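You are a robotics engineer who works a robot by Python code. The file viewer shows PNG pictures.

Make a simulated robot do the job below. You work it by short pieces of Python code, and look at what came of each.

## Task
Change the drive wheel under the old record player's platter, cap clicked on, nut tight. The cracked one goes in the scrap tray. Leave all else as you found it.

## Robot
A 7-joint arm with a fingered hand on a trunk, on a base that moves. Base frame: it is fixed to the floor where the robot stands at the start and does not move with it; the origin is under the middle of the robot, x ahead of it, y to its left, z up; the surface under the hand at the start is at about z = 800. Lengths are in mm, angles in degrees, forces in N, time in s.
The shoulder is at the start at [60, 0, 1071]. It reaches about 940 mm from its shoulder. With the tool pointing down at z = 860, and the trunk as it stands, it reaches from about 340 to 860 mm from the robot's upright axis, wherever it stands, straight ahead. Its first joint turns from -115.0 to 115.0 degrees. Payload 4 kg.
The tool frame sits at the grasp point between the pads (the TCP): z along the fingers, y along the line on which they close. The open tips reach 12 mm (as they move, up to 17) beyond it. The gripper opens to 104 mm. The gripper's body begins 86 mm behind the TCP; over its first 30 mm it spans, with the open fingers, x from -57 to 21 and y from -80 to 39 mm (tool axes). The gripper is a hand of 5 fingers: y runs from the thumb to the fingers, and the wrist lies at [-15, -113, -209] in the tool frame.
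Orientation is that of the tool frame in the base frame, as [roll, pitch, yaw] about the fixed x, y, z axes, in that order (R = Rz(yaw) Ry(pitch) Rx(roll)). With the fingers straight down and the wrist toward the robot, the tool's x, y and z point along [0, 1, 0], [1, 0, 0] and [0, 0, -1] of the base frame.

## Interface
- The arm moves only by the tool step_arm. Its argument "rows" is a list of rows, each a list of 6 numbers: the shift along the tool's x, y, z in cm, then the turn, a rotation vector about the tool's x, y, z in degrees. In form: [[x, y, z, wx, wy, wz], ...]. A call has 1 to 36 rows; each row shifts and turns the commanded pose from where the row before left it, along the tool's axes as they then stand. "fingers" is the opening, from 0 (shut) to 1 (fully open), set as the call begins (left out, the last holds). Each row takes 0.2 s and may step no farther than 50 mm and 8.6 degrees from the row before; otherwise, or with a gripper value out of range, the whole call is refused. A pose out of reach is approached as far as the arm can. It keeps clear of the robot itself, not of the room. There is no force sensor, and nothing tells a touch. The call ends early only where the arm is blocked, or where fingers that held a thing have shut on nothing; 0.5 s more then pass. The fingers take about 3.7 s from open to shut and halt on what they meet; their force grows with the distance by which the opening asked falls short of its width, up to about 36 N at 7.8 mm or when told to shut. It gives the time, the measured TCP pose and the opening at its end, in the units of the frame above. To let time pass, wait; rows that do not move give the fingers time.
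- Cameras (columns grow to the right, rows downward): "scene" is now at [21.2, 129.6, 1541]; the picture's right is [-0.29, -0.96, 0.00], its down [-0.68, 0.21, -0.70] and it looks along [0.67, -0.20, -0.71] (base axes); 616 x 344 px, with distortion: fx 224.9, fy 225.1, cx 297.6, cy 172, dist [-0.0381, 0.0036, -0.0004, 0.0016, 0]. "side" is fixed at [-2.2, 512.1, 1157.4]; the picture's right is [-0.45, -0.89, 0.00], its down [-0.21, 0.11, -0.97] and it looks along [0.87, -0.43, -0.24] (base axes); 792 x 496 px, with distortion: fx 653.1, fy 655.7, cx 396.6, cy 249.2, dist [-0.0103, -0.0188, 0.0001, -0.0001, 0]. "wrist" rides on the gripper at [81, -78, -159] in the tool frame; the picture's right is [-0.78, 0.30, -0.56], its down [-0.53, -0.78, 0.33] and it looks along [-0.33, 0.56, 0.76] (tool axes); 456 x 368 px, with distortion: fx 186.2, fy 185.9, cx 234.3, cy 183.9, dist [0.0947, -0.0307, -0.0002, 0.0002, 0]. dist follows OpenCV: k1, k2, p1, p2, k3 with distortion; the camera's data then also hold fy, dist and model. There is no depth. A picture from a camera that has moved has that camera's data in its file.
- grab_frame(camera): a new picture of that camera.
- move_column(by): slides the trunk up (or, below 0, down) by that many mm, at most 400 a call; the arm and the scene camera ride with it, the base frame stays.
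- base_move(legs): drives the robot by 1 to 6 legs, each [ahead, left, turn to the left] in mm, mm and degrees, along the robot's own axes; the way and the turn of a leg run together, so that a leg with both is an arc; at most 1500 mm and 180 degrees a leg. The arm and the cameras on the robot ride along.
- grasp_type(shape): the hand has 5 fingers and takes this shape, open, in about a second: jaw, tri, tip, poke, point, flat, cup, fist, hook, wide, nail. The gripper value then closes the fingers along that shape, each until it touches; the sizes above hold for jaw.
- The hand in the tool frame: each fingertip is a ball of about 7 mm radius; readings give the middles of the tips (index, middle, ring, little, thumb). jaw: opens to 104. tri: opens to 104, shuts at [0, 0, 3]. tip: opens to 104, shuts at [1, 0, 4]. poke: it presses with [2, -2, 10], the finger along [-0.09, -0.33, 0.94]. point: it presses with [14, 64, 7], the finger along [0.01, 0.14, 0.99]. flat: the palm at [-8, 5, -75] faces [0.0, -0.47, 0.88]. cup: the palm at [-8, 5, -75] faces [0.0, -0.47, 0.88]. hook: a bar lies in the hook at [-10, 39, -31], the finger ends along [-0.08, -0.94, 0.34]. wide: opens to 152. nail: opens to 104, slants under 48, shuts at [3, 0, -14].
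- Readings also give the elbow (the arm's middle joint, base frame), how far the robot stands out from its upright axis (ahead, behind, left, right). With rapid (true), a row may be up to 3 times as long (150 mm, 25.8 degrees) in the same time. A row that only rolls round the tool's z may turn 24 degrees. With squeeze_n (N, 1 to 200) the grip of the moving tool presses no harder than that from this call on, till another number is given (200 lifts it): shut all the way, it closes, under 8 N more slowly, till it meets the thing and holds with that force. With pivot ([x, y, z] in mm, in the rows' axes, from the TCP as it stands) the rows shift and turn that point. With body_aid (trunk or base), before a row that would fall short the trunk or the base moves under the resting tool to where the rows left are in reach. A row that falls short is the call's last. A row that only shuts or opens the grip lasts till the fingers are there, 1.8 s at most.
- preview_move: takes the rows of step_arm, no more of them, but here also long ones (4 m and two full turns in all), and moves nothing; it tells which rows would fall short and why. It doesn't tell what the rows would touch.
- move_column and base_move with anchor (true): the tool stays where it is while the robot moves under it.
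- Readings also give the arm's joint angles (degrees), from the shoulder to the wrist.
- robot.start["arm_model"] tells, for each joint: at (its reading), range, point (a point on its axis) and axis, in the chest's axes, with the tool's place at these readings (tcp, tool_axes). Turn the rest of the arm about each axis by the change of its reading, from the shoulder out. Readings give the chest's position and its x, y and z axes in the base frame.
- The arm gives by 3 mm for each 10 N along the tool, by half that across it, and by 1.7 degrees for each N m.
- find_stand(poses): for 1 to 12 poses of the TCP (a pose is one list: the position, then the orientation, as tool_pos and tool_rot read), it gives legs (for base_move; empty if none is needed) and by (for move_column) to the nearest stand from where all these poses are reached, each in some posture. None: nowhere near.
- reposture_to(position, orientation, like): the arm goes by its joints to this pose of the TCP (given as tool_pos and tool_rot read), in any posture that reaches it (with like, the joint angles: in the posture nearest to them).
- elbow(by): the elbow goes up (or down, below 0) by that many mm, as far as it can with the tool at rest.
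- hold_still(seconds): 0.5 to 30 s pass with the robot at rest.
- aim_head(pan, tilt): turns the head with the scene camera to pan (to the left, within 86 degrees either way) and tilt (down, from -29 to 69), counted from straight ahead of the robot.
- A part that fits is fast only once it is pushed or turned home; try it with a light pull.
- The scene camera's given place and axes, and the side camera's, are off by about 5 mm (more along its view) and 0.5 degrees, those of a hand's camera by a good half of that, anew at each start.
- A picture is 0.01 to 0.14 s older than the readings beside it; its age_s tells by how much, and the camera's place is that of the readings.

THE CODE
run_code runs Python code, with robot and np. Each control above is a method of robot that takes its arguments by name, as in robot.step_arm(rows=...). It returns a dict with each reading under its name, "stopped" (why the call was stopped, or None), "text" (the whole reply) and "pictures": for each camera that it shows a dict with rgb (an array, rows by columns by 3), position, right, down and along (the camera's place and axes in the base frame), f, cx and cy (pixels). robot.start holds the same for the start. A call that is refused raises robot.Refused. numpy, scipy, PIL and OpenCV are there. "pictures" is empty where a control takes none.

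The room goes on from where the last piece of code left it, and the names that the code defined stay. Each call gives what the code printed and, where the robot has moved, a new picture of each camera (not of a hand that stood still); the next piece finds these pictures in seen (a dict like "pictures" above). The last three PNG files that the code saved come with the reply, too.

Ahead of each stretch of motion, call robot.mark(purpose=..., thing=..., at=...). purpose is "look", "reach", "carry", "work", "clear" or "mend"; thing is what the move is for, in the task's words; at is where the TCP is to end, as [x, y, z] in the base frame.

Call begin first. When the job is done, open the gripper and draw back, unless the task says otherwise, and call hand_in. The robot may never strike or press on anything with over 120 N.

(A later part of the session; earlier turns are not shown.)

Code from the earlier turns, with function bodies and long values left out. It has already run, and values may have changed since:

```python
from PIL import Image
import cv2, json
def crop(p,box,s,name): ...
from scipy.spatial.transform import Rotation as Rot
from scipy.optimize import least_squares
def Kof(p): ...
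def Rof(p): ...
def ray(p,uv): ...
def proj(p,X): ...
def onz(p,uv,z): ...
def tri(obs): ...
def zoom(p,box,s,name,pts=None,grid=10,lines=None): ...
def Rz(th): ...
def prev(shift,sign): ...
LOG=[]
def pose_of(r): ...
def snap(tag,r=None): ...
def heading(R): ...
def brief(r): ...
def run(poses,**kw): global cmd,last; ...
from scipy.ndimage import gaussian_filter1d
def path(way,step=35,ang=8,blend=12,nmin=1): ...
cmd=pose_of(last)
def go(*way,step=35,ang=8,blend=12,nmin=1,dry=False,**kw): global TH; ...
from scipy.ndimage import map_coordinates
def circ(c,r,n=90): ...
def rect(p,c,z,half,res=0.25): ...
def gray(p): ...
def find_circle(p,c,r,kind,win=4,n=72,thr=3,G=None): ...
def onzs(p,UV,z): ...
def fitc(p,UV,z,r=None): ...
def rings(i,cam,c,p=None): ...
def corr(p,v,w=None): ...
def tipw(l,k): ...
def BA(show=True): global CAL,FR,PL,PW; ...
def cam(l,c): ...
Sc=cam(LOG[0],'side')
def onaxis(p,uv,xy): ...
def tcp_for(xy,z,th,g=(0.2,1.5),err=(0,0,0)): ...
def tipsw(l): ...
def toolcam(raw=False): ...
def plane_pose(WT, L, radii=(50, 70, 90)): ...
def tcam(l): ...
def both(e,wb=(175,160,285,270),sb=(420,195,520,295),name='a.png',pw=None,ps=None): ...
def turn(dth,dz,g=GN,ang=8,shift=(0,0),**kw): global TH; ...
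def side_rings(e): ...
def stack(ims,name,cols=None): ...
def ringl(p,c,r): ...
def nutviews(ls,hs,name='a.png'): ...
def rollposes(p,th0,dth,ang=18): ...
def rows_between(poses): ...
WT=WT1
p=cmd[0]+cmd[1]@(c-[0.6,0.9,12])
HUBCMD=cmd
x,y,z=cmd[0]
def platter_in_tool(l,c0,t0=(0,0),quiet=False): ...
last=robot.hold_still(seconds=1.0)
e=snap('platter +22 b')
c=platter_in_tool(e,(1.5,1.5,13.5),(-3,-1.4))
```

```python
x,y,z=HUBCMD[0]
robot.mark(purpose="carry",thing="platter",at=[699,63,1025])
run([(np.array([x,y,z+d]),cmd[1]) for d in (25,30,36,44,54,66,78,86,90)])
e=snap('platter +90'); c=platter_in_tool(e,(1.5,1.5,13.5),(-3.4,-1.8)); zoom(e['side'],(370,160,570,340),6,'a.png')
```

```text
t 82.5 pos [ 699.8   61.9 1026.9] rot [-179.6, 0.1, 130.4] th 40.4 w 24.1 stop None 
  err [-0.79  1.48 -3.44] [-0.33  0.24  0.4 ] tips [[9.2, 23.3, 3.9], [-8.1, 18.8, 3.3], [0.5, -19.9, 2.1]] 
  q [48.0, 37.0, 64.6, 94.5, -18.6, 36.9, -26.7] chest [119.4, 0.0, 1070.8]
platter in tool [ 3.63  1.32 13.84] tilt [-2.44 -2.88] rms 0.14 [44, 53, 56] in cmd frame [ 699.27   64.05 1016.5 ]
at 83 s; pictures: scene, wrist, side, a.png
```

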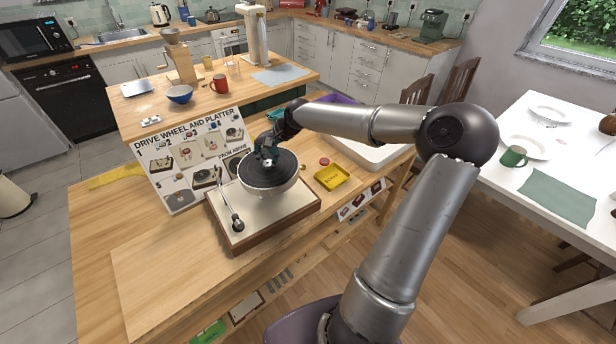

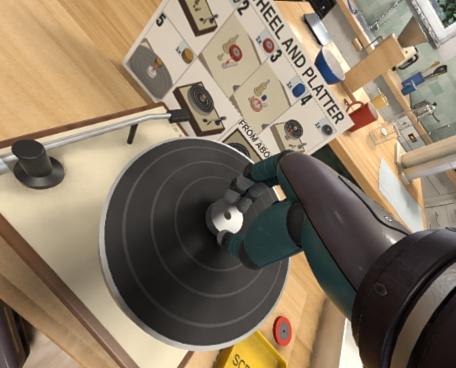

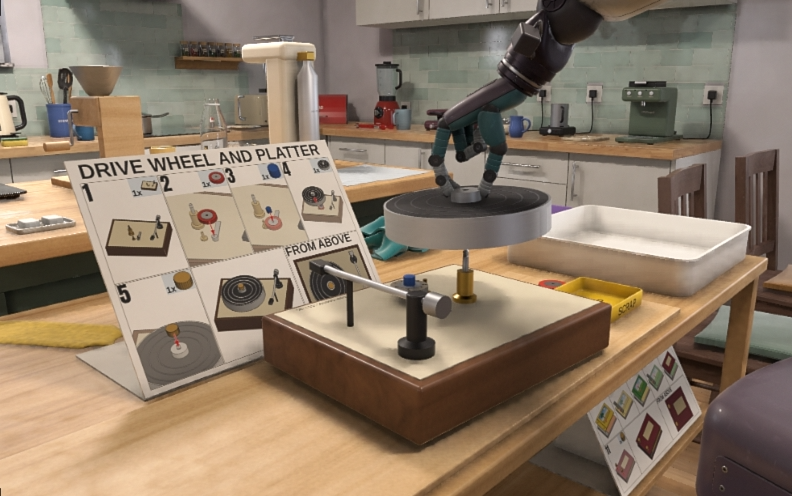

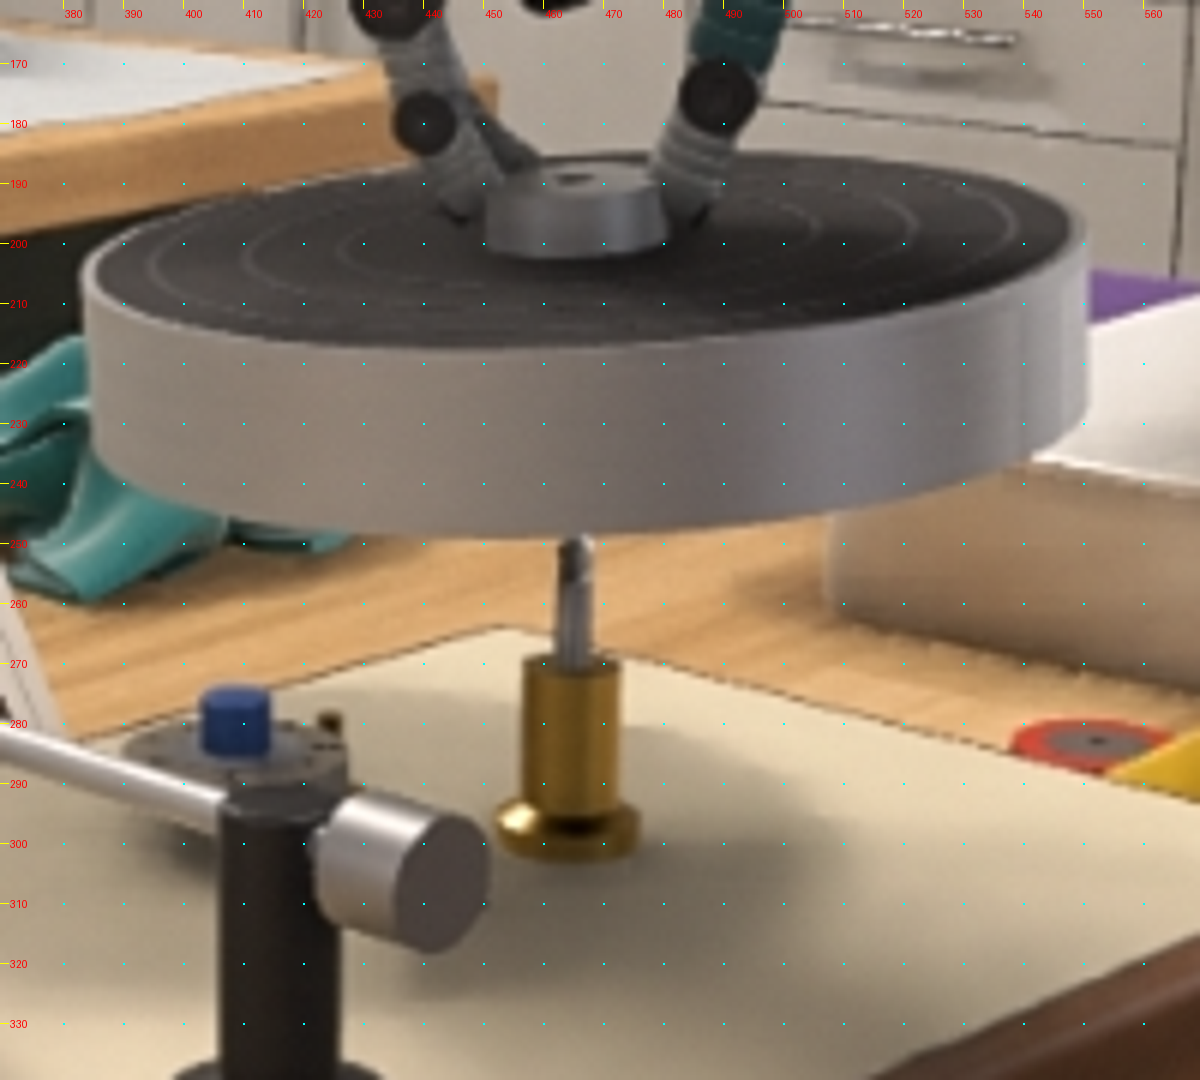

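```python
PLP=np.array([555.,420])
robot.mark(purpose="carry",thing="platter",at=[555,420,860])
x,y,z=cmd[0]
go((*PLP,z,40),(*PLP,880,40),step=28,blend=14,dry=True)
go((*PLP,z,40),(*PLP,880,40),step=28,blend=14)
e=snap('platter over board'); c=platter_in_tool(e,(3.5,1.5,13.8),(-2.4,-2.8)); zoom(e['wrist'],(175,160,285,270),6,'b.png')
```

```text
21 every row is in reach
fingertips at the last pose, as now bent (base frame): [[563.0, 442.0, 873.0], [571.0, 426.0, 873.0], [564.0, 398.0, 943.0], [571.0, 388.0, 948.0], [536.0, 407.0, 875.0]]
t 86.3 pos [551.4 422.6 985. ] rot [-180.0, -0.2, 130.5] th 40.5 w 2.2 stop stopped in row 17: the held thing left the tool; the commanded pose is now the measured one 
  err [ -3.6   2.6 105. ] [0.15 0.13 0.5 ] tips [[9.1, 11.1, 3.9], [-8.3, 8.1, 4.4], [0.8, -7.9, 2.7]] 
  q [-24.5, 29.0, 31.1, 97.0, -45.8, 26.5, 43.3] chest [117.9, 3.2, 1071.2]
time: 86.3
tool_pos: [551.4, 422.6, 985.0]
tool_rot: [-180.0, -0.2, 130.5]
width: 2.2
shape: tri
fingertips: [[9.1, 11.1, 3.9], [-8.3, 8.1, 4.4], [-24.7, -7.1, -54.9], [-36.3, -8.1, -62.3], [0.8, -7.9, 2.7]]
joint angles: [-24.5, 29.0, 31.1, 97.0, -45.8, 26.5, 43.3]
elbow: [334.0, 68.6, 1375.1]
joints allow a turn about the tool's z of: [140.0, -140.0]
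trunk travel left (down, up): [-651.0, 339.0]
robot x, y, heading: [116.5, -0.6, 0.0]
stands out: [494.0, 276.0, 462.0, 276.0]
chest position: [117.9, 3.2, 1071.2]
chest axes: [[1.0, 0.0019, -0.0012], [-0.0019, 1.0, -0.0017], [0.0012, 0.0017, 1.0]]
head pan, tilt: [-16.9, 45.4]
stopped in row 17: the held thing left the tool; the commanded pose is now the measured one
platter in tool [ 2.79 -1.97 13.27] tilt [-3.35  0.49] rms 0.54 [3, 5, 8] in cmd frame [551.69 420.87 866.73]
at 86 s; pictures: scene, wrist, side, b.png
```

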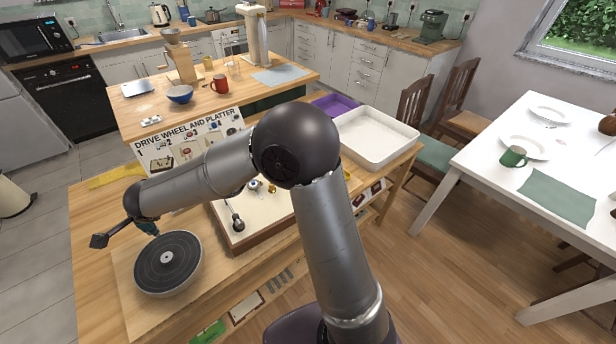

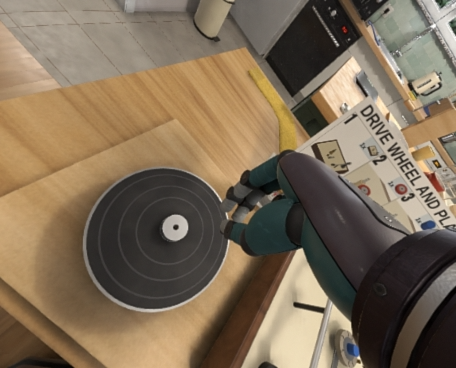

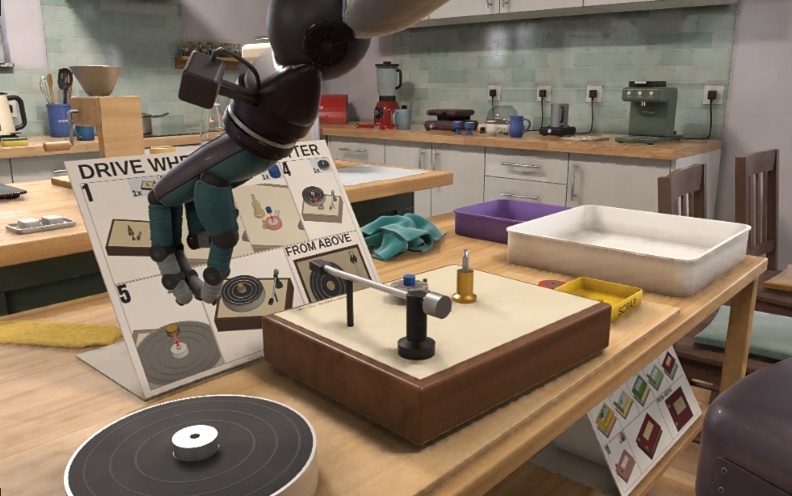

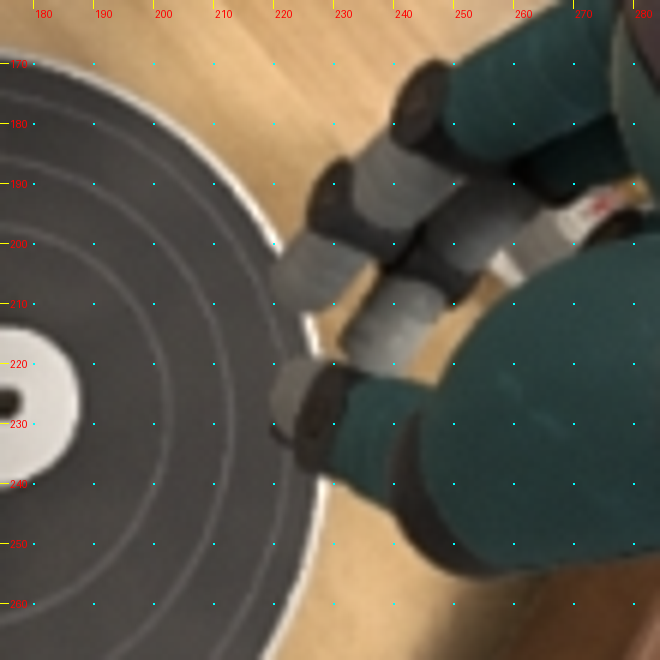

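```python
cmd=pose_of(last); TH=heading(cmd[1]); e=LOG[-1]; e.pop('rings')
w=cam(e,'wrist'); X=onz(w,(175.5,226.5),859.5); print(X, tri([(w,(175.5,226.5)),(Sc,(196,434))]))
c0=cmd[1].T@(np.array([X[0],X[1],846.5])-cmd[0]); c=platter_in_tool(e,c0)
d=np.abs(e['side']['rgb'].astype(int)-LOG[0]['side']['rgb']).sum(2); Image.fromarray(np.clip(d*2,0,255).astype('uint8')).save('a.png')
zoom(e['side'],(375,240,485,320),11,'b.png',grid=5)
stack([zoom(e['wrist'],(320,315,373,368),12,'c.png',grid=5),zoom(e['scene'],(238,165,291,218),12,'c.png',grid=5)],'c.png')
```

```text
[540.59 438.49 859.5 ] (array([540.14, 437.71, 860.31]), [array([0.1, 0.5]), array([-0.9,  0.1])])
platter in tool [ 19.09   3.47 139.34] tilt [-0.05 -0.06] rms 0.13 [72, 72, 67] in cmd frame [541.33 439.74 845.73]
at 86 s; pictures: a.png, b.png, c.png
```

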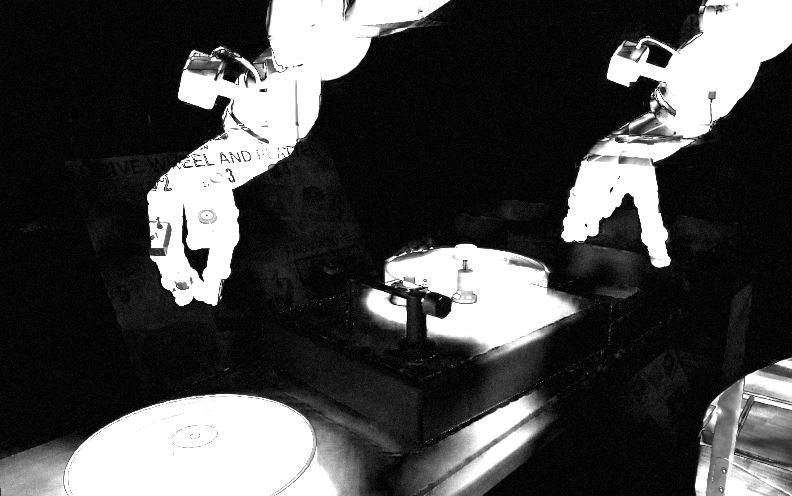

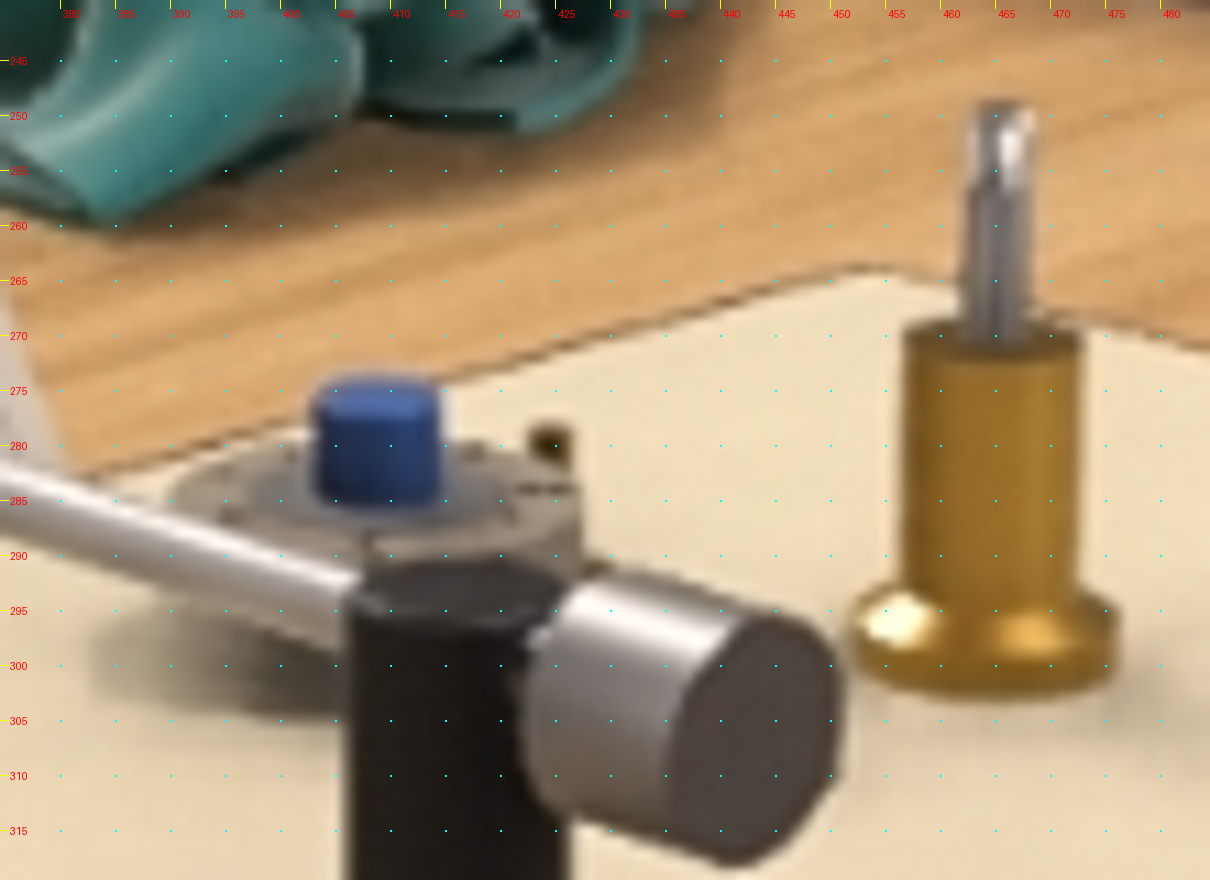

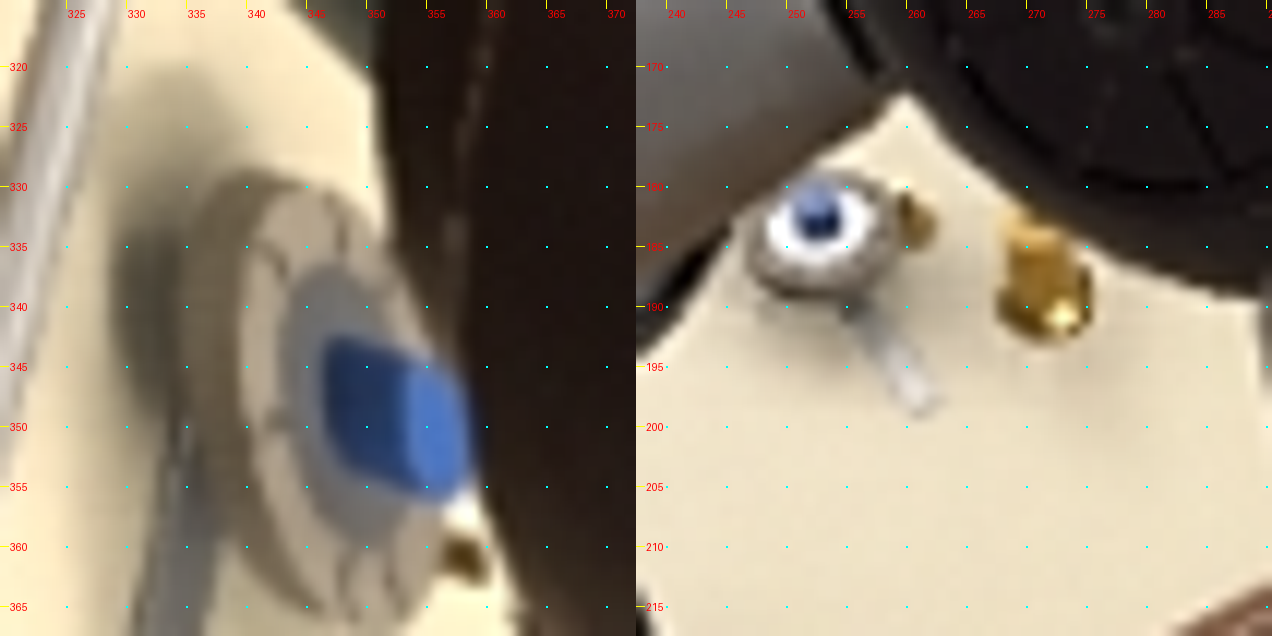

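```python
sc=cam(e,'scene')
Xc,r=tri([(Sc,(408.8,275.3)),(w,(355.8,350.2)),(sc,(252.3,181))]);print('cap top',Xc,r)
Xm,r=tri([(Sc,(424.5,278.8)),(w,(359.5,361.5)),(sc,(259.7,181.3))]);print('motor top',Xm,r)
d=np.dot(Xc-Sc['position'],Sc['along'])/653.1; print(d,'cap dia',11.8*d,'wheel dia',38*d,'motor',3.8*d)
print('wheel top',onaxis(Sc,(408.8,284.4),Xc[:2]))
for v in (249.6,270.3,299.5): print(onaxis(Sc,(465,v),PL[:2]))
l=[l for l in LOG if l['tag']=='nut over board'][0]; w2=cam(l,'wrist')
print(onz(w2,(291,285.3),821.2))
red=w2['rgb'].astype(float); G=red[...,0]-red[...,1]
for r0,k in ((24,'-'),(15,'+')):
    UV=find_circle(w2,(857.6,-218,821.2),r0,k,4,G=G,thr=8); v,res=fitc(w2,UV,821.2); print(v,res.std(),len(res))
```

```text
cap top [734.13 127.86 912.28] [array([0., 0.]), array([ 0.3, -0.2]), array([0. , 0.1])]
motor top [737.96 101.61 902.66] [array([0.4, 0.3]), array([-1. ,  0.6]), array([-0.3, -0.6])]
1.3098871880946232 cap dia 15.456668819516555 wheel dia 49.77571314759568 motor 4.977571314759568
wheel top [734.13 127.87 899.91]
[699.43  64.17 947.41]
[699.08  63.62 919.75]
[698.58  62.83 879.97]
[ 857.3  -218.05  821.2 ]
[ 856.67 -217.39   24.58] 0.3681555304944725 72
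[ 857.04 -217.81   15.77] 0.1437717100067062 72
at 86 s; pictures: none, as the robot has not moved
```

```python
PIN=np.array([734.1,127.9])
robot.mark(purpose="reach",thing="cap",at=[734,128,932])
go((PIN[0]+1,PIN[1]-1,995,35),(PIN[0]+1,PIN[1]-1,932,35),step=36,blend=10,fingers=0.33)
e=snap('over cap'); both(e,wb=(150,160,280,290),sb=(365,215,485,320))
```

```text
t 89.6 pos [734.9 123.5 934.3] rot [-180.0, 0.3, 125.0] th 35.0 w 32.5 stop None 
  err [-0.2 -3.4  2.3] [-0.25 -0.17 -0.  ] tips [[9.9, 23.6, 3.6], [-8.9, 24.3, 3.8], [0.3, -25.1, 2.6]] 
  q [27.4, 43.9, 47.5, 93.4, -31.9, 22.4, -7.1] chest [118.2, 0.4, 1070.7]
at 90 s; pictures: scene, wrist, side, a.png
```

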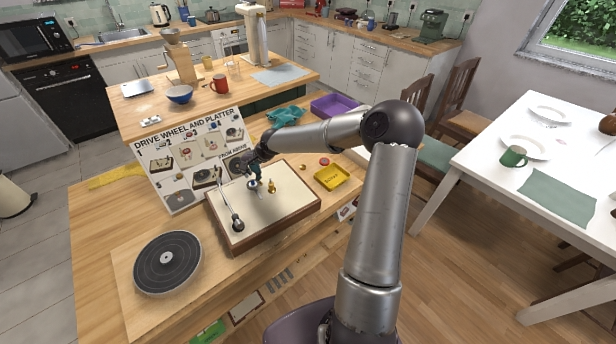

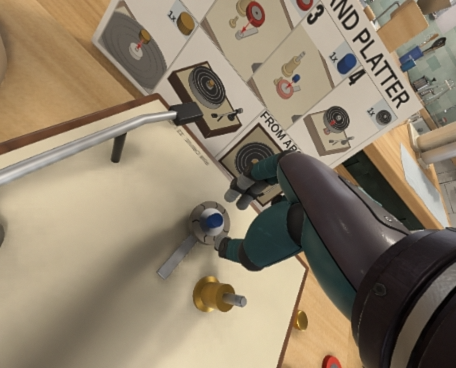

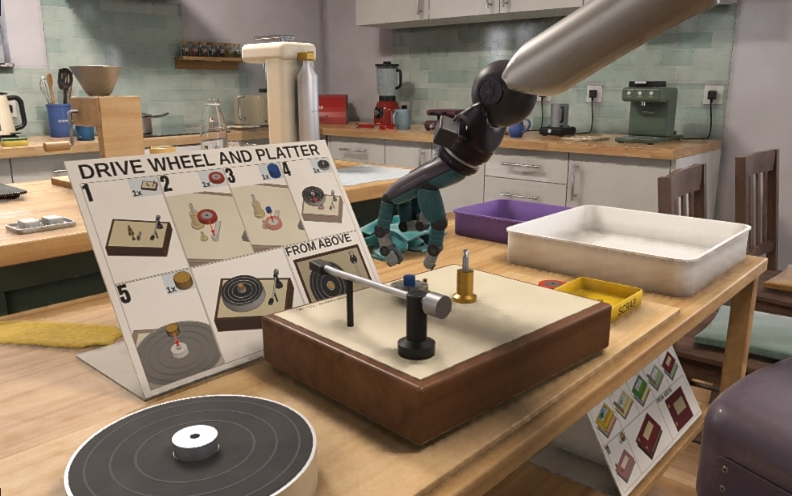

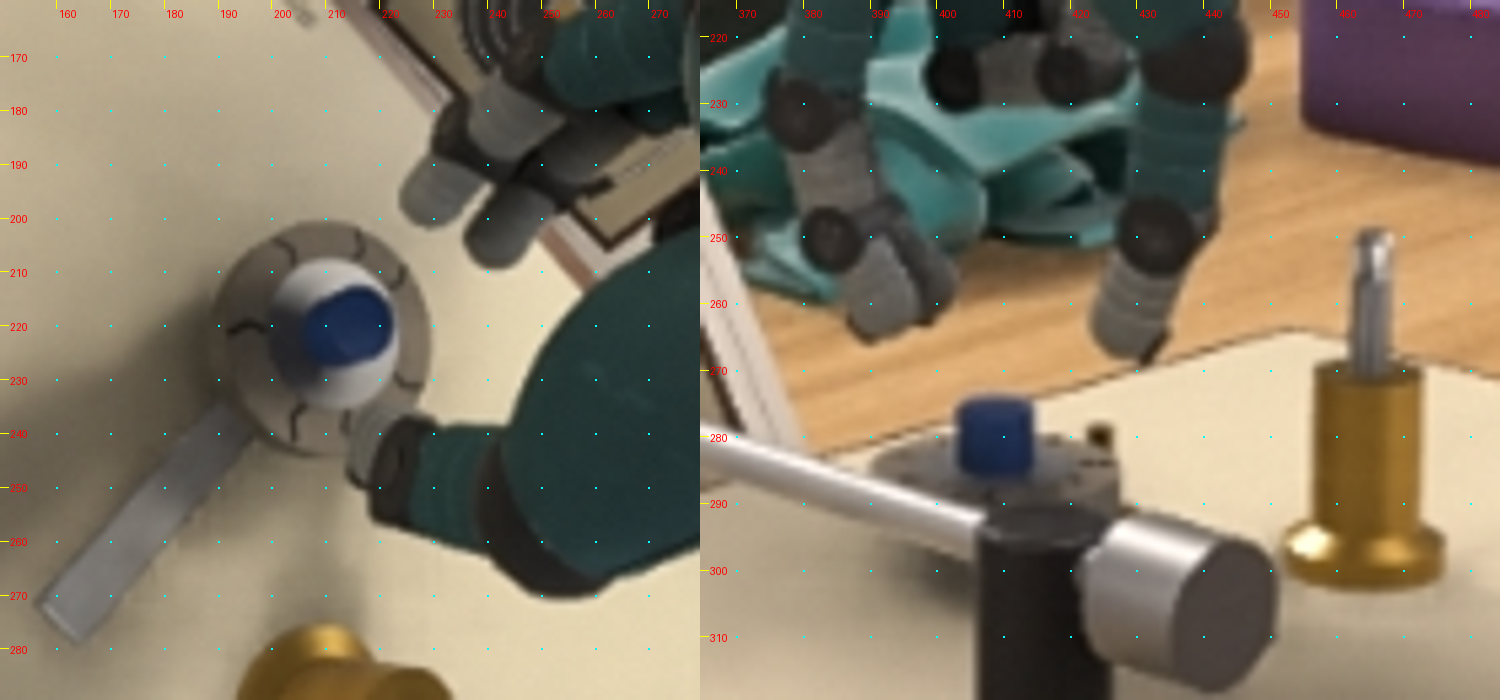

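```python
from scipy.ndimage import gaussian_filter
def wcam(l,pose):
    p,R=pose; q=dict(WT); q['position']=p+R@WT['position']; q['right'],q['down'],q['along']=Rof(WT)@R.T; q['rgb']=l['wrist']['rgb']; return q
Xcard=np.array([PW[k] for k in ('cbl','ctl','ctr','cdot','cfa','cfb')]); cc=Xcard.mean(0); cn=np.linalg.svd(Xcard-cc)[2][2]; print((Xcard-cc)@cn)
cu=PW['ctr']-PW['ctl']; cL=np.linalg.norm(cu); cu/=cL; cv_=PW['cbl']-PW['ctl']; cH=np.linalg.norm(cv_); cv_/=cH
du=(PW['dFL']-PW['dNL'])[:2]; dD=np.linalg.norm(du); du/=dD; dv=(PW['dNR']-PW['dNL'])[:2]; dWd=np.linalg.norm(dv); dv/=dWd
def dirs(p,UV):
    n=cv2.undistortPointsIter(np.array(UV,float).reshape(-1,1,2),Kof(p),np.array(p['dist'],float),None,None,(3,50,1e-9))[:,0]; return np.c_[n,np.ones(len(n))]@Rof(p)
HAND=np.zeros((368,456),np.uint8); cv2.fillPoly(HAND,[np.array([(215,165),(285,140),(340,165),(410,220),(456,215),(456,368),(340,368),(340,315),(295,270),(240,290),(195,300),(195,240)])],1)
def makeref(l,pose,extra=()):
    q=wcam(l,pose); G=gray(q); g=np.hypot(gaussian_filter(G,1,order=(0,1)),gaussian_filter(G,1,order=(1,0)))
    V,U=np.mgrid[:368,:456]; D=dirs(q,np.c_[U.ravel(),V.ravel()]); o=q['position']
    td=(880-o[2])/D[:,2]; Xd=o+D*td[:,None]; a=(Xd[:,:2]-PW['dNL'][:2])@du; b=(Xd[:,:2]-PW['dNL'][:2])@dv
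    deck=(td>0)&(a>-9)&(a<dD+9)&(b>-9)&(b<dWd+9); deckw=(td>0)&(a>-14)&(a<dD+14)&(b>-14)&(b<dWd+14)
    tc=((cc-o)@cn)/(D@cn); Xc=o+D*tc[:,None]; a2=(Xc-PW['ctl'])@cu; b2=(Xc-PW['ctl'])@cv_
    card=(tc>0)&(a2>0)&(a2<cL)&(b2>0)&(b2<cH)&~deckw
    M=HAND.copy()
    for X,r in [((x,203+(x-569)*.3,945),9) for x in range(540,740,6)]+[((752,243,945),22),((575,203,950),22),((575,203,915),22),((575,203,885),28)]+[((678,235,z),6) for z in range(890,945,5)]+[((*PL[:2],z),13) for z in range(885,950,5)]+list(extra):
        zc=np.dot(np.array(X)-o,q['along'])
        if zc>60:
            uv=proj(q,X)[0]
            if abs(uv).max()<900: cv2.circle(M,tuple(int(v) for v in uv),int(r*186/zc*1.25),1,-1)
    k=np.ones((9,9),np.uint8); out=[]
    for m,X in ((deck,Xd),(card,Xc)):
        ok=cv2.erode((m.reshape(368,456)&(M==0)).astype(np.uint8),k,borderValue=0)>0; X=X.reshape(368,456,3); s=g*ok
        for _ in range(90):
            v,u=np.unravel_index(s.argmax(),s.shape)
            if s[v,u]<7: break
            out.append((u,v,X[v-4:v+5,u-4:u+5].reshape(-1,3))); s[max(v-6,0):v+7,max(u-6,0):u+7]=0
    ref=dict(X=np.array([o_[2] for o_ in out]),uv=np.array([o_[:2] for o_ in out]))
    for sg in (1.6,.8):
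        Gs=gaussian_filter(G,sg); ref[sg]=nrm(np.array([Gs[v-4:v+5,u-4:u+5].ravel() for u,v,_ in out]))
    return ref
def nrm(A): A=A-A.mean(1,keepdims=True); return A/(np.linalg.norm(A,axis=1,keepdims=True)+1e-6)
def locate(l,ref,pose=None,quiet=False):
    p0,R0=pose or pose_of(l['r']); G=gray(l['wrist']); x=np.zeros(6)
    mk=lambda x:(p0+x[:3],Rot.from_rotvec(x[3:],degrees=True).as_matrix()@R0)
    for sg,its in ((1.6,6),(.8,6)):
        Gs=gaussian_filter(G,sg)
        def res(x):
            uv=proj(wcam(l,mk(x)),ref['X'].reshape(-1,3)); return nrm(map_coordinates(Gs,[uv[:,1],uv[:,0]],order=1,mode='nearest').reshape(-1,81))-ref[sg],uv.reshape(-1,81,2)[:,40]
        for it in range(its):
            r,uv=res(x); n=np.linalg.norm(r,axis=1); ins=(uv[:,0]>6)&(uv[:,0]<449)&(uv[:,1]>6)&(uv[:,1]<361)
            wt=ins/(1+(n/max(.12,1.3*np.median(n[ins])))**2)**2
            J=np.stack([(res(x+np.eye(6)[k]*h)[0]-res(x-np.eye(6)[k]*h)[0])/(2*h) for k,h in enumerate((.3,.3,.3,.08,.08,.08))],-1)
            H=np.einsum('p,pik,pil->kl',wt,J,J)/.06**2; b=np.einsum('p,pik,pi->k',wt,J,r)/.06**2
            Pr=np.diag([1/1.5**2]*3+[1/.06**2]*3); x=x-np.linalg.solve(H+Pr,b+Pr@x)
    l['pose']=mk(x)
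    if not quiet: print('located',l['pose'][0],'d',x,'sd',np.sqrt(np.diag(np.linalg.inv(H+Pr)))[:3],'n',int((wt>.3).sum()),'/',len(wt),'cmd-true',cmd[0]-l['pose'][0])
    return l['pose']
def L_(tag): return [l for l in LOG if l['tag']==tag][-1]
SP=np.array([699.1,63.6,925.6])
def ringpose(l):
    c,t,s=plane_pose(WT,l['rings']); R=pose_of(l['r'])[1]; return SP-R@c,R
l=L_('over hub'); ref0=makeref(l,ringpose(l),extra=[((*(SP[:2]+85*np.array([np.cos(a),np.sin(a)])),z),22) for a in np.arange(0,6.3,.1) for z in (925,890)]+[(SP,75)])
for t in ('at hub','nut +755','nut +135','nut +1100'):
    locate(L_(t),ref0); print('   rings',ringpose(L_(t))[0])
e=L_('over cap'); ps=locate(e,ref0)
REF=makeref(e,ps,extra=[((*PIN,900),26)])
zoom(e['wrist'],(0,0,456,368),2.5,'a.png',pts=REF['uv'],grid=0)
```

```text
[-2.08  1.38 -2.59  0.46  1.4   1.44]
located [700.13  61.75 937.53] d [-0.97 -0.15  0.13 -0.04 -0.05 -0.15] sd [0.07 0.11 0.12] n 88 / 122 cmd-true [34.97 65.15 -5.53]
   rings [700.06  61.94 937.56]
located [699.41  62.48 952.62] d [ 0.01 -0.22 -0.38  0.08 -0.05 -0.12] sd [0.08 0.13 0.13] n 72 / 122 cmd-true [ 35.69  64.42 -20.62]
   rings [699.51  62.51 952.54]
located [697.84  62.06 950.11] d [-0.06 -0.04  0.61  0.05 -0.03 -0.02] sd [0.16 0.2  0.19] n 24 / 122 cmd-true [ 37.26  64.84 -18.11]
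   rings [697.92  62.38 949.94]
located [698.7   63.28 958.9 ] d [-1.8  -0.42  0.5  -0.16  0.2  -0.08] sd [0.1  0.14 0.2 ] n 73 / 122 cmd-true [ 36.4   63.62 -26.9 ]
   rings [698.62  62.98 959.11]
located [734.96 123.08 933.97] d [ 0.06 -0.42 -0.33  0.13  0.06 -0.19] sd [0.16 0.15 0.24] n 68 / 122 cmd-true [ 0.14  3.82 -1.97]
at 90 s; pictures: a.png
```

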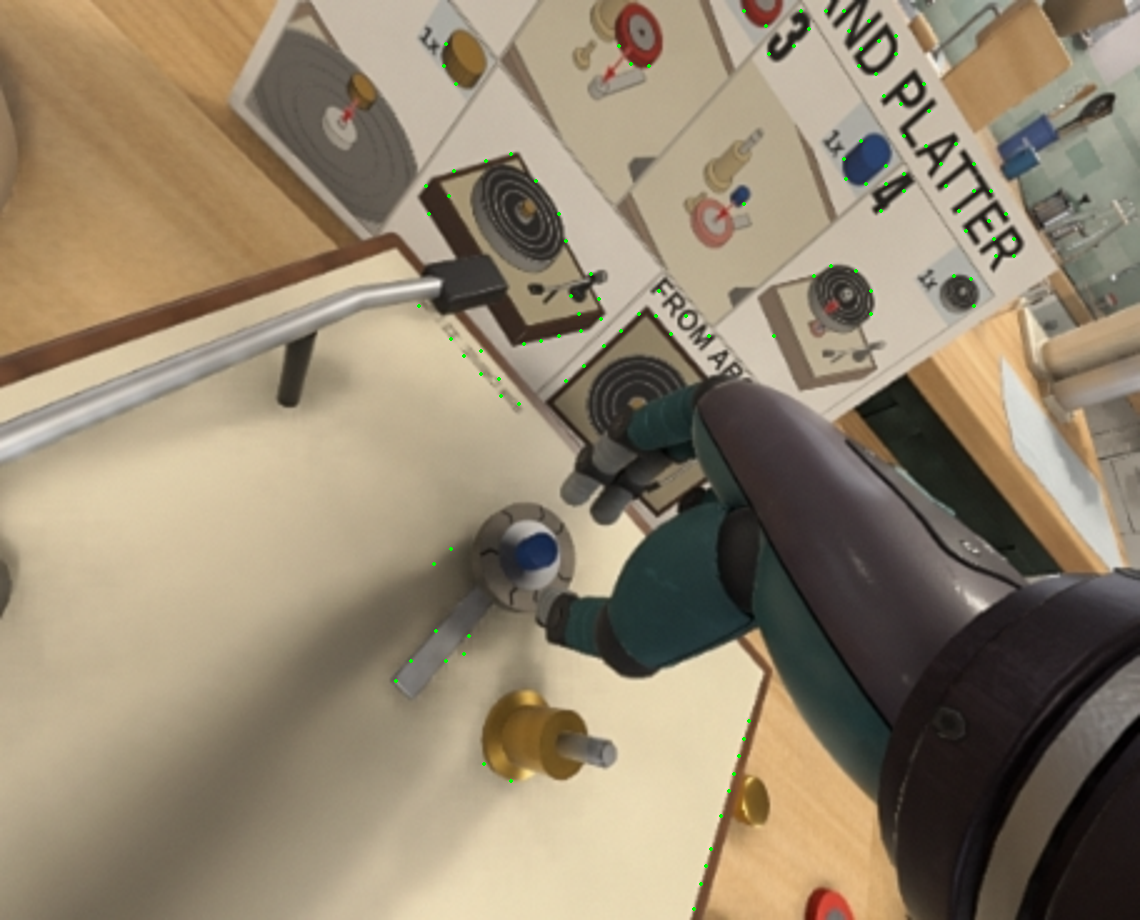

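```python
from scipy.spatial import ConvexHull
def cylpts(c,r,h,t=(0,0),n=48):
    # c: middle of the cylinder; t: tilt of the axis (deg along x,y per +z)
    ax=np.array([*np.radians(t),1.]); ax/=np.linalg.norm(ax); Q=Rot.from_rotvec(np.cross([0,0,1],ax)).as_matrix()
    return np.array(c)+np.vstack([circ((0,0,-h/2),r,n),circ((0,0,h/2),r,n)])@Q.T
def hull(p,X): uv=proj(p,X); H=ConvexHull(uv); return uv[H.vertices],H.equations
def sil_edges(p,X,G,win=2.5,thr=6,n=48):
    V,eq=hull(p,X); V=np.vstack([V,V[:1]]); s=np.r_[0,np.cumsum(np.linalg.norm(np.diff(V,axis=0),axis=1))]; out=[]
    t=np.linspace(-win,win,31)
    for u in np.linspace(0,s[-1],n,endpoint=False):
        q=np.array([np.interp(u,s,V[:,0]),np.interp(u,s,V[:,1])]); nn=eq[np.argmax(eq[:,:2]@q+eq[:,2]),:2]; uv=q+t[:,None]*nn
        x0,y0=np.maximum(q.astype(int)-10,0)
        v=map_coordinates(G[y0:y0+22,x0:x0+22],[uv[:,1]-y0,uv[:,0]-x0],order=3,mode='nearest'); g=-gaussian_filter1d(v,2,order=1)*30/(2*win); i=g.argmax()
        if 2<i<28 and g[i]>thr: o=(g[i-1]-g[i+1])/(2*(g[i-1]-2*g[i]+g[i+1])); out.append(uv[i]+o*(uv[1]-uv[0]))
    return np.array(out).reshape(-1,2)
def sil_res(p,X,UV): V,eq=hull(p,X); return (UV@eq[:,:2].T+eq[:,2]).max(1)
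blue=lambda p:p['rgb'][...,2].astype(float)-p['rgb'][...,0]
redc=lambda p:p['rgb'][...,0].astype(float)-p['rgb'][...,1]
w=wcam(e,e['pose']); s_=cam(e,'side')
for z in (899,900,901):
    UV=find_circle(w,(*PIN,z),16,'-',3,thr=6); print(z,fitc(w,UV,z)[0],len(UV),end=' ')
    UV=find_circle(w,(*PIN,z),25,'+',3,thr=6); UV=UV[UV[:,0]>209]; print(fitc(w,UV,z)[0],fitc(w,UV,z,25)[0][:2],len(UV))
x=np.array([*PIN,906,7.5,12])
for it in range(3):
    X=cylpts(x[:3],x[3],x[4]); E1=sil_edges(w,X,-w['rgb'][...,0].astype(float)); E2=sil_edges(s_,X,-s_['rgb'][...,0].astype(float))
    f=lambda x:np.r_[sil_res(w,cylpts(x[:3],x[3],x[4]),E1),sil_res(s_,cylpts(x[:3],x[3],x[4]),E2)]
    x=least_squares(f,x,loss='soft_l1',f_scale=.2,diff_step=None).x; print(x,f(x).std())
X=cylpts(x[:3],x[3],x[4],n=16); Xw=cylpts((*x[:2],895),25,10,n=36)
both(e,wb=(180,195,240,255),sb=(380,260,440,320),pw=proj(w,np.vstack([X,Xw])),ps=proj(s_,np.vstack([X,Xw])))
```

```text
899 [734.   127.61  16.19] 57 [733.01 127.63  25.46] [733.55 127.59] 30
900 [733.43 127.71  16.11] 58 [732.44 127.73  25.34] [732.84 127.69] 30
901 [732.88 127.8   16.02] 58 [731.85 127.8   25.24] [732.13 127.78] 31
[732.84 127.95 906.52   7.56  11.81] 0.2247699625715115
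[732.87 127.94 906.52   7.56  11.83] 0.2616423566268105
[732.87 127.94 906.52   7.56  11.83] 0.26108324197873617
at 90 s; pictures: a.png
```

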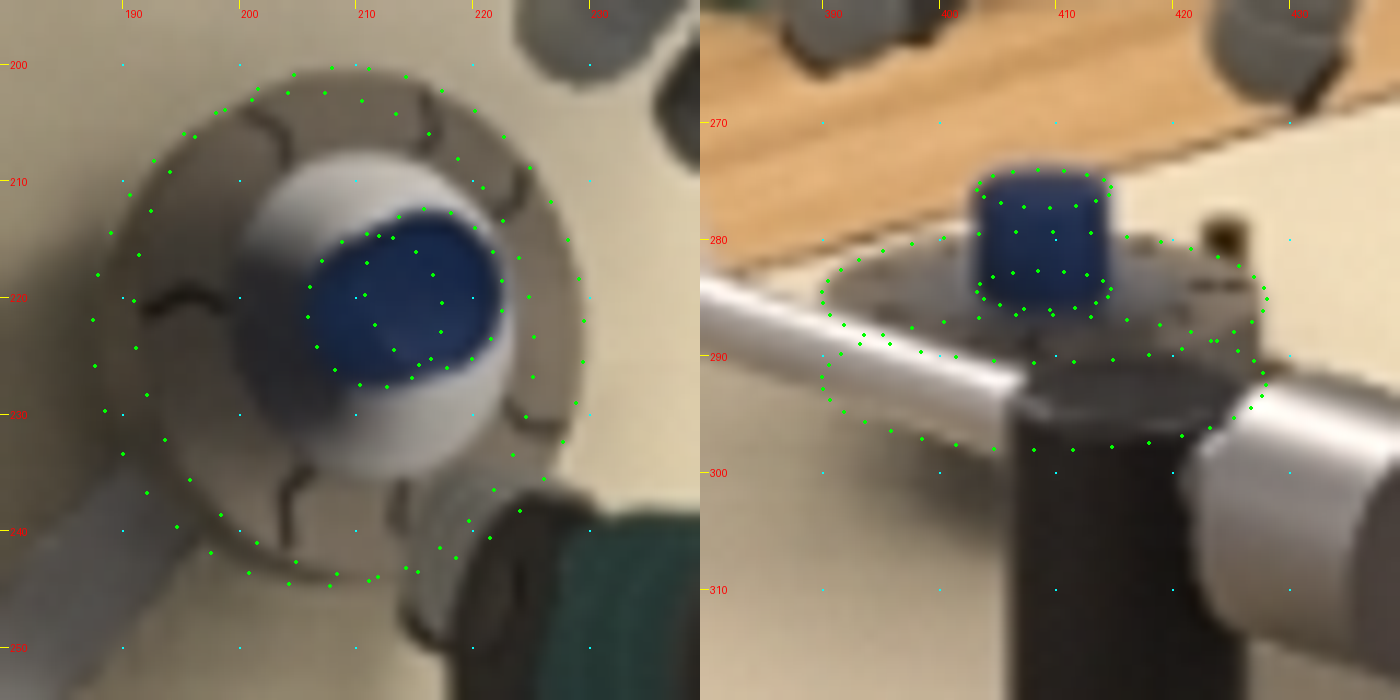

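```python
PIN=np.array([732.9,127.9])
def aim(l,xy,z,g):
    # commanded position that puts tool point g (x,y) on the vertical through xy, TCP at height z
    p,R=l['pose']; want=np.array([xy[0],xy[1],z]); off=R@np.array([g[0],g[1],g[2] if len(g)>2 else 0]); want[:2]-=off[:2]
    return cmd[0]+want-p
t=aim(e,PIN,911.2,(0.1,1.6,4))
robot.mark(purpose="reach",thing="cap",at=[732,127,911])
go((t[0],t[1],t[2]+12,35),(*t,35),step=8,blend=2,fingers=0.26)
e=snap('at cap'); p,R=locate(e,REF); c=R.T@(np.array([*PIN,906.5])-p); print('cap in tool',c)
both(e,wb=(190,180,270,260),sb=(370,240,450,320))
```

```text
t 91.1 pos [732.1 128.6 910. ] rot [179.9, 0.3, 125.0] th 35.0 w 25.6 stop None 
  err [ 0.32 -2.13  0.77] [-0.19 -0.25  0.  ] tips [[8.5, 21.3, 3.9], [-9.5, 20.6, 3.7], [0.2, -20.7, 3.2]] 
  q [25.1, 45.0, 44.4, 94.8, -33.0, 18.7, -5.6] chest [118.2, 0.5, 1070.8]
located [731.08 127.74 910.65] d [-1.02 -0.86  0.65  0.08  0.06 -0.14] sd [0.1  0.11 0.1 ] n 84 / 118 cmd-true [ 0.7   2.99 -1.42]
cap in tool [-0.9   1.58  4.16]
at 91 s; pictures: scene, wrist, side, a.png
```

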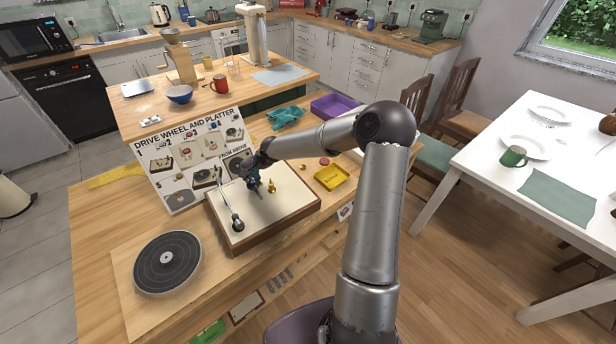

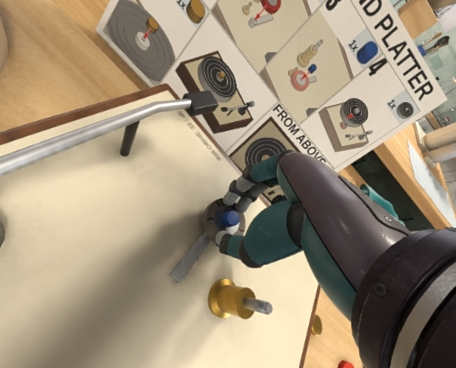

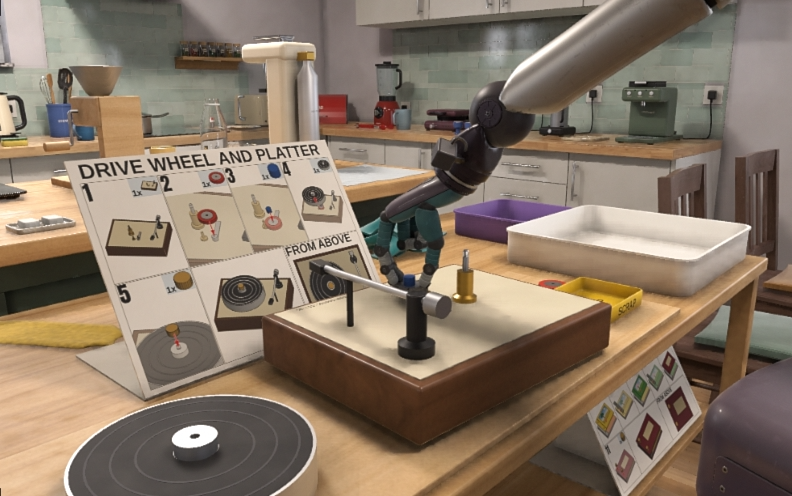

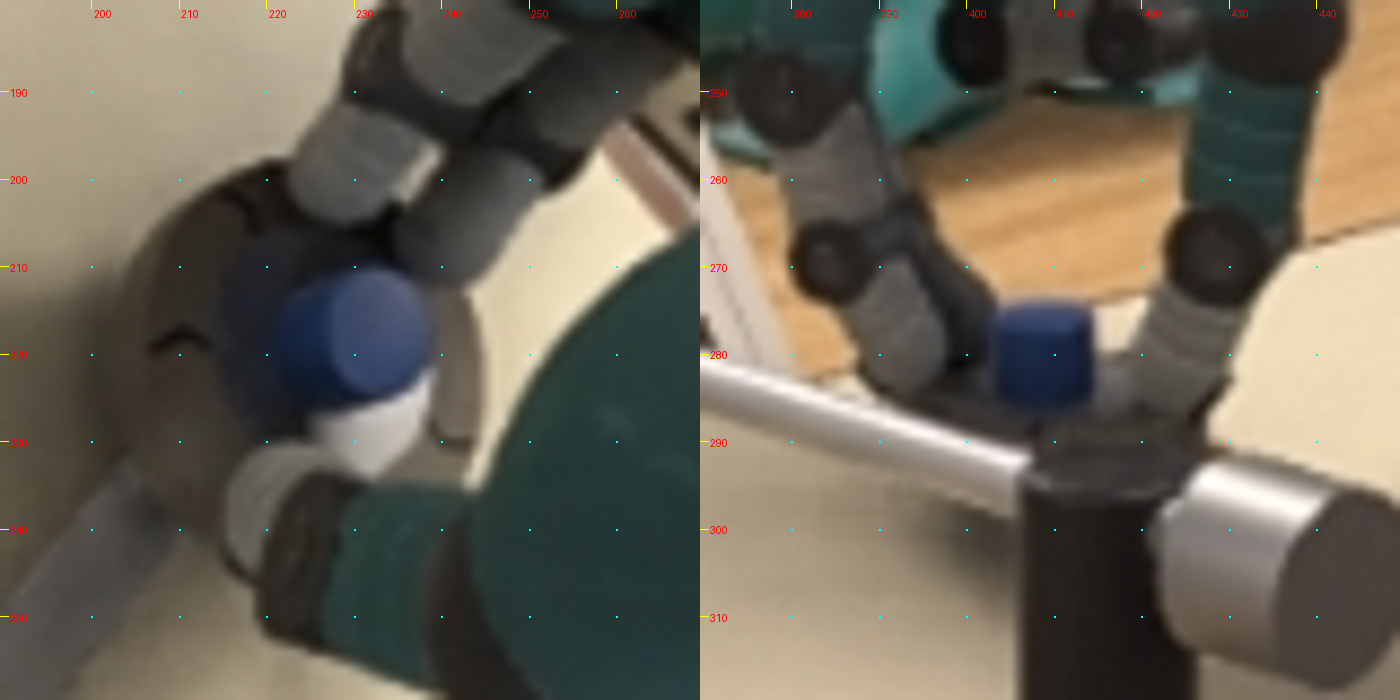

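```python
t=aim(e,PIN,910.8,(0.0,1.6,4))
run([(t,cmd[1])]*6,fingers=0,squeeze_n=14)
e=snap('cap gripped'); p,R=locate(e,REF); c=R.T@(np.array([*PIN,906.5])-p); print('cap in tool',c)
both(e,wb=(190,180,270,260),sb=(370,240,450,320))
```

```text
t 93.2 pos [732.6 126.8 910.6] rot [-179.8, 0.3, 124.8] th 34.8 w 10.7 stop None 
  err [ 0.32 -3.18  1.22] [-0.36 -0.01 -0.2 ] tips [[9.0, 8.1, 4.3], [-9.5, 10.2, 3.7], [-1.8, -18.6, 2.9]] 
  q [25.0, 45.1, 44.3, 94.6, -33.0, 19.0, -5.6] chest [118.1, 0.4, 1070.7]
located [731.51 127.23 910.73] d [-1.09  0.43  0.13  0.1  -0.05 -0.05] sd [0.11 0.11 0.09] n 86 / 118 cmd-true [ 0.77  2.75 -1.35]
cap in tool [-0.23  1.53  4.23]
at 93 s; pictures: scene, wrist, side, a.png
```

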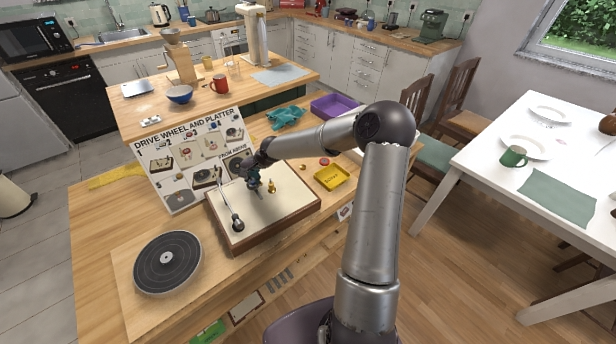

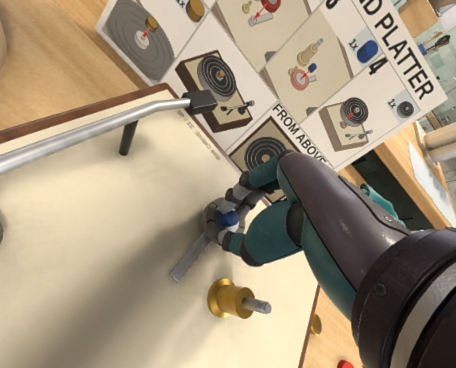

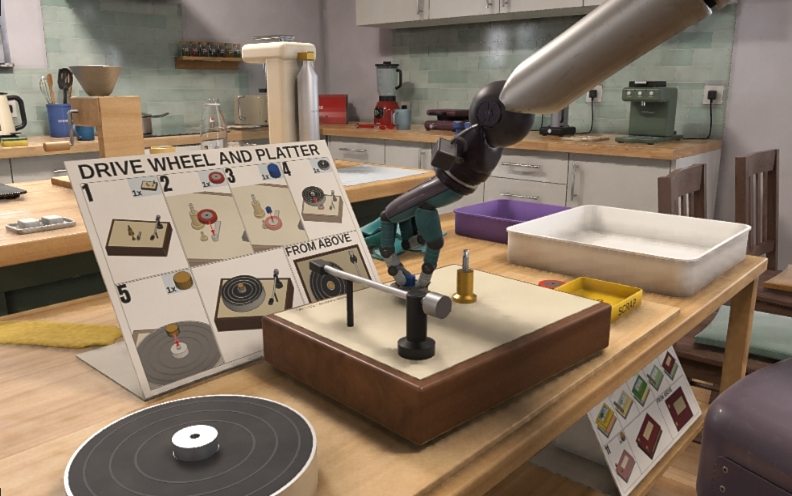

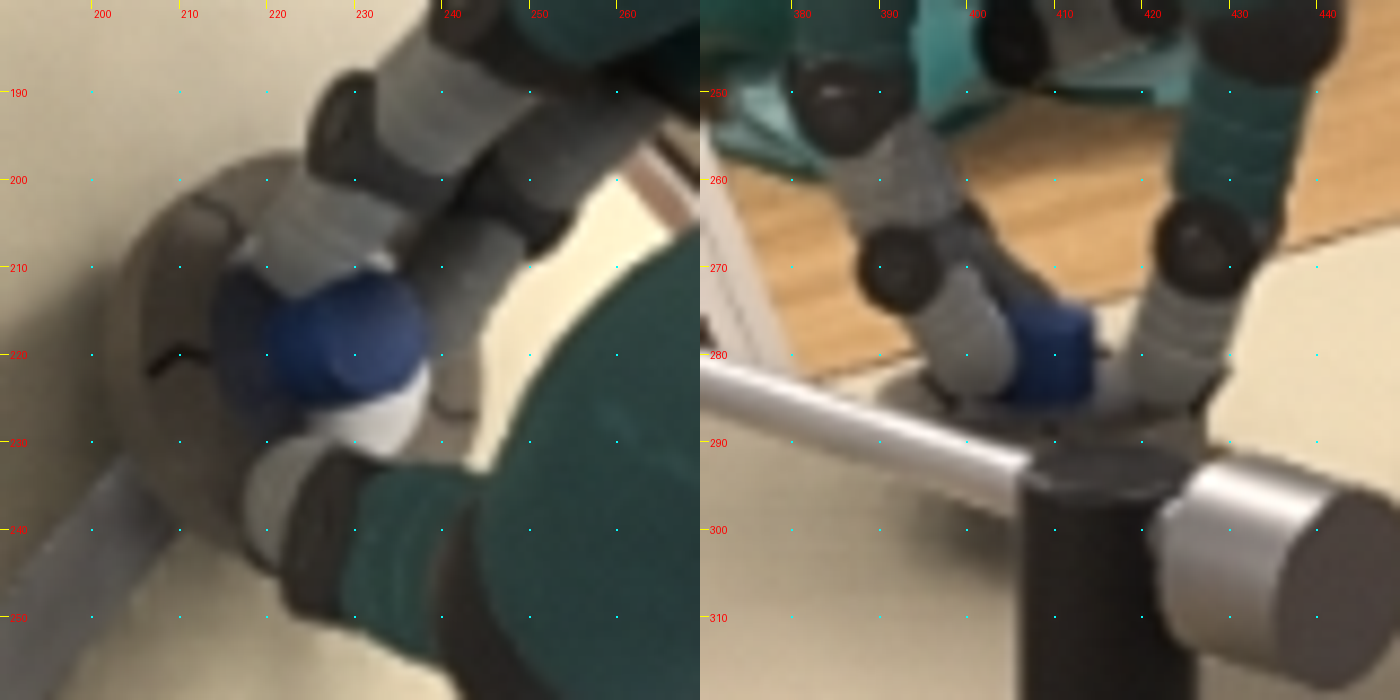

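```python
robot.mark(purpose="mend",thing="cap",at=[732,127,912])
t=cmd[0]+[0,0,1.5]
run([(t,cmd[1])]*3)
e=snap('cap gripped2'); p,R=locate(e,REF); c=R.T@(np.array([*PIN,906.5])-p); print('cap in tool',c)
both(e,wb=(190,180,270,260),sb=(370,240,450,320))
```

```text
t 93.9 pos [732.4 126.6 910.8] rot [-179.8, 0.4, 124.9] th 34.9 w 10.6 stop None 
  err [ 0.12 -3.38 -0.08] [-0.44 -0.07 -0.1 ] tips [[9.0, 8.1, 4.3], [-9.5, 10.2, 3.7], [-1.8, -18.6, 2.9]] 
  q [25.2, 45.0, 44.4, 94.7, -33.0, 19.1, -5.7] chest [118.6, 0.5, 1070.6]
located [731.41 126.87 910.81] d [-0.99  0.27  0.01  0.17  0.05 -0.09] sd [0.1  0.11 0.09] n 84 / 118 cmd-true [0.87 3.12 0.07]
cap in tool [0.02 1.83 4.31]
at 94 s; pictures: scene, wrist, side, a.png
```

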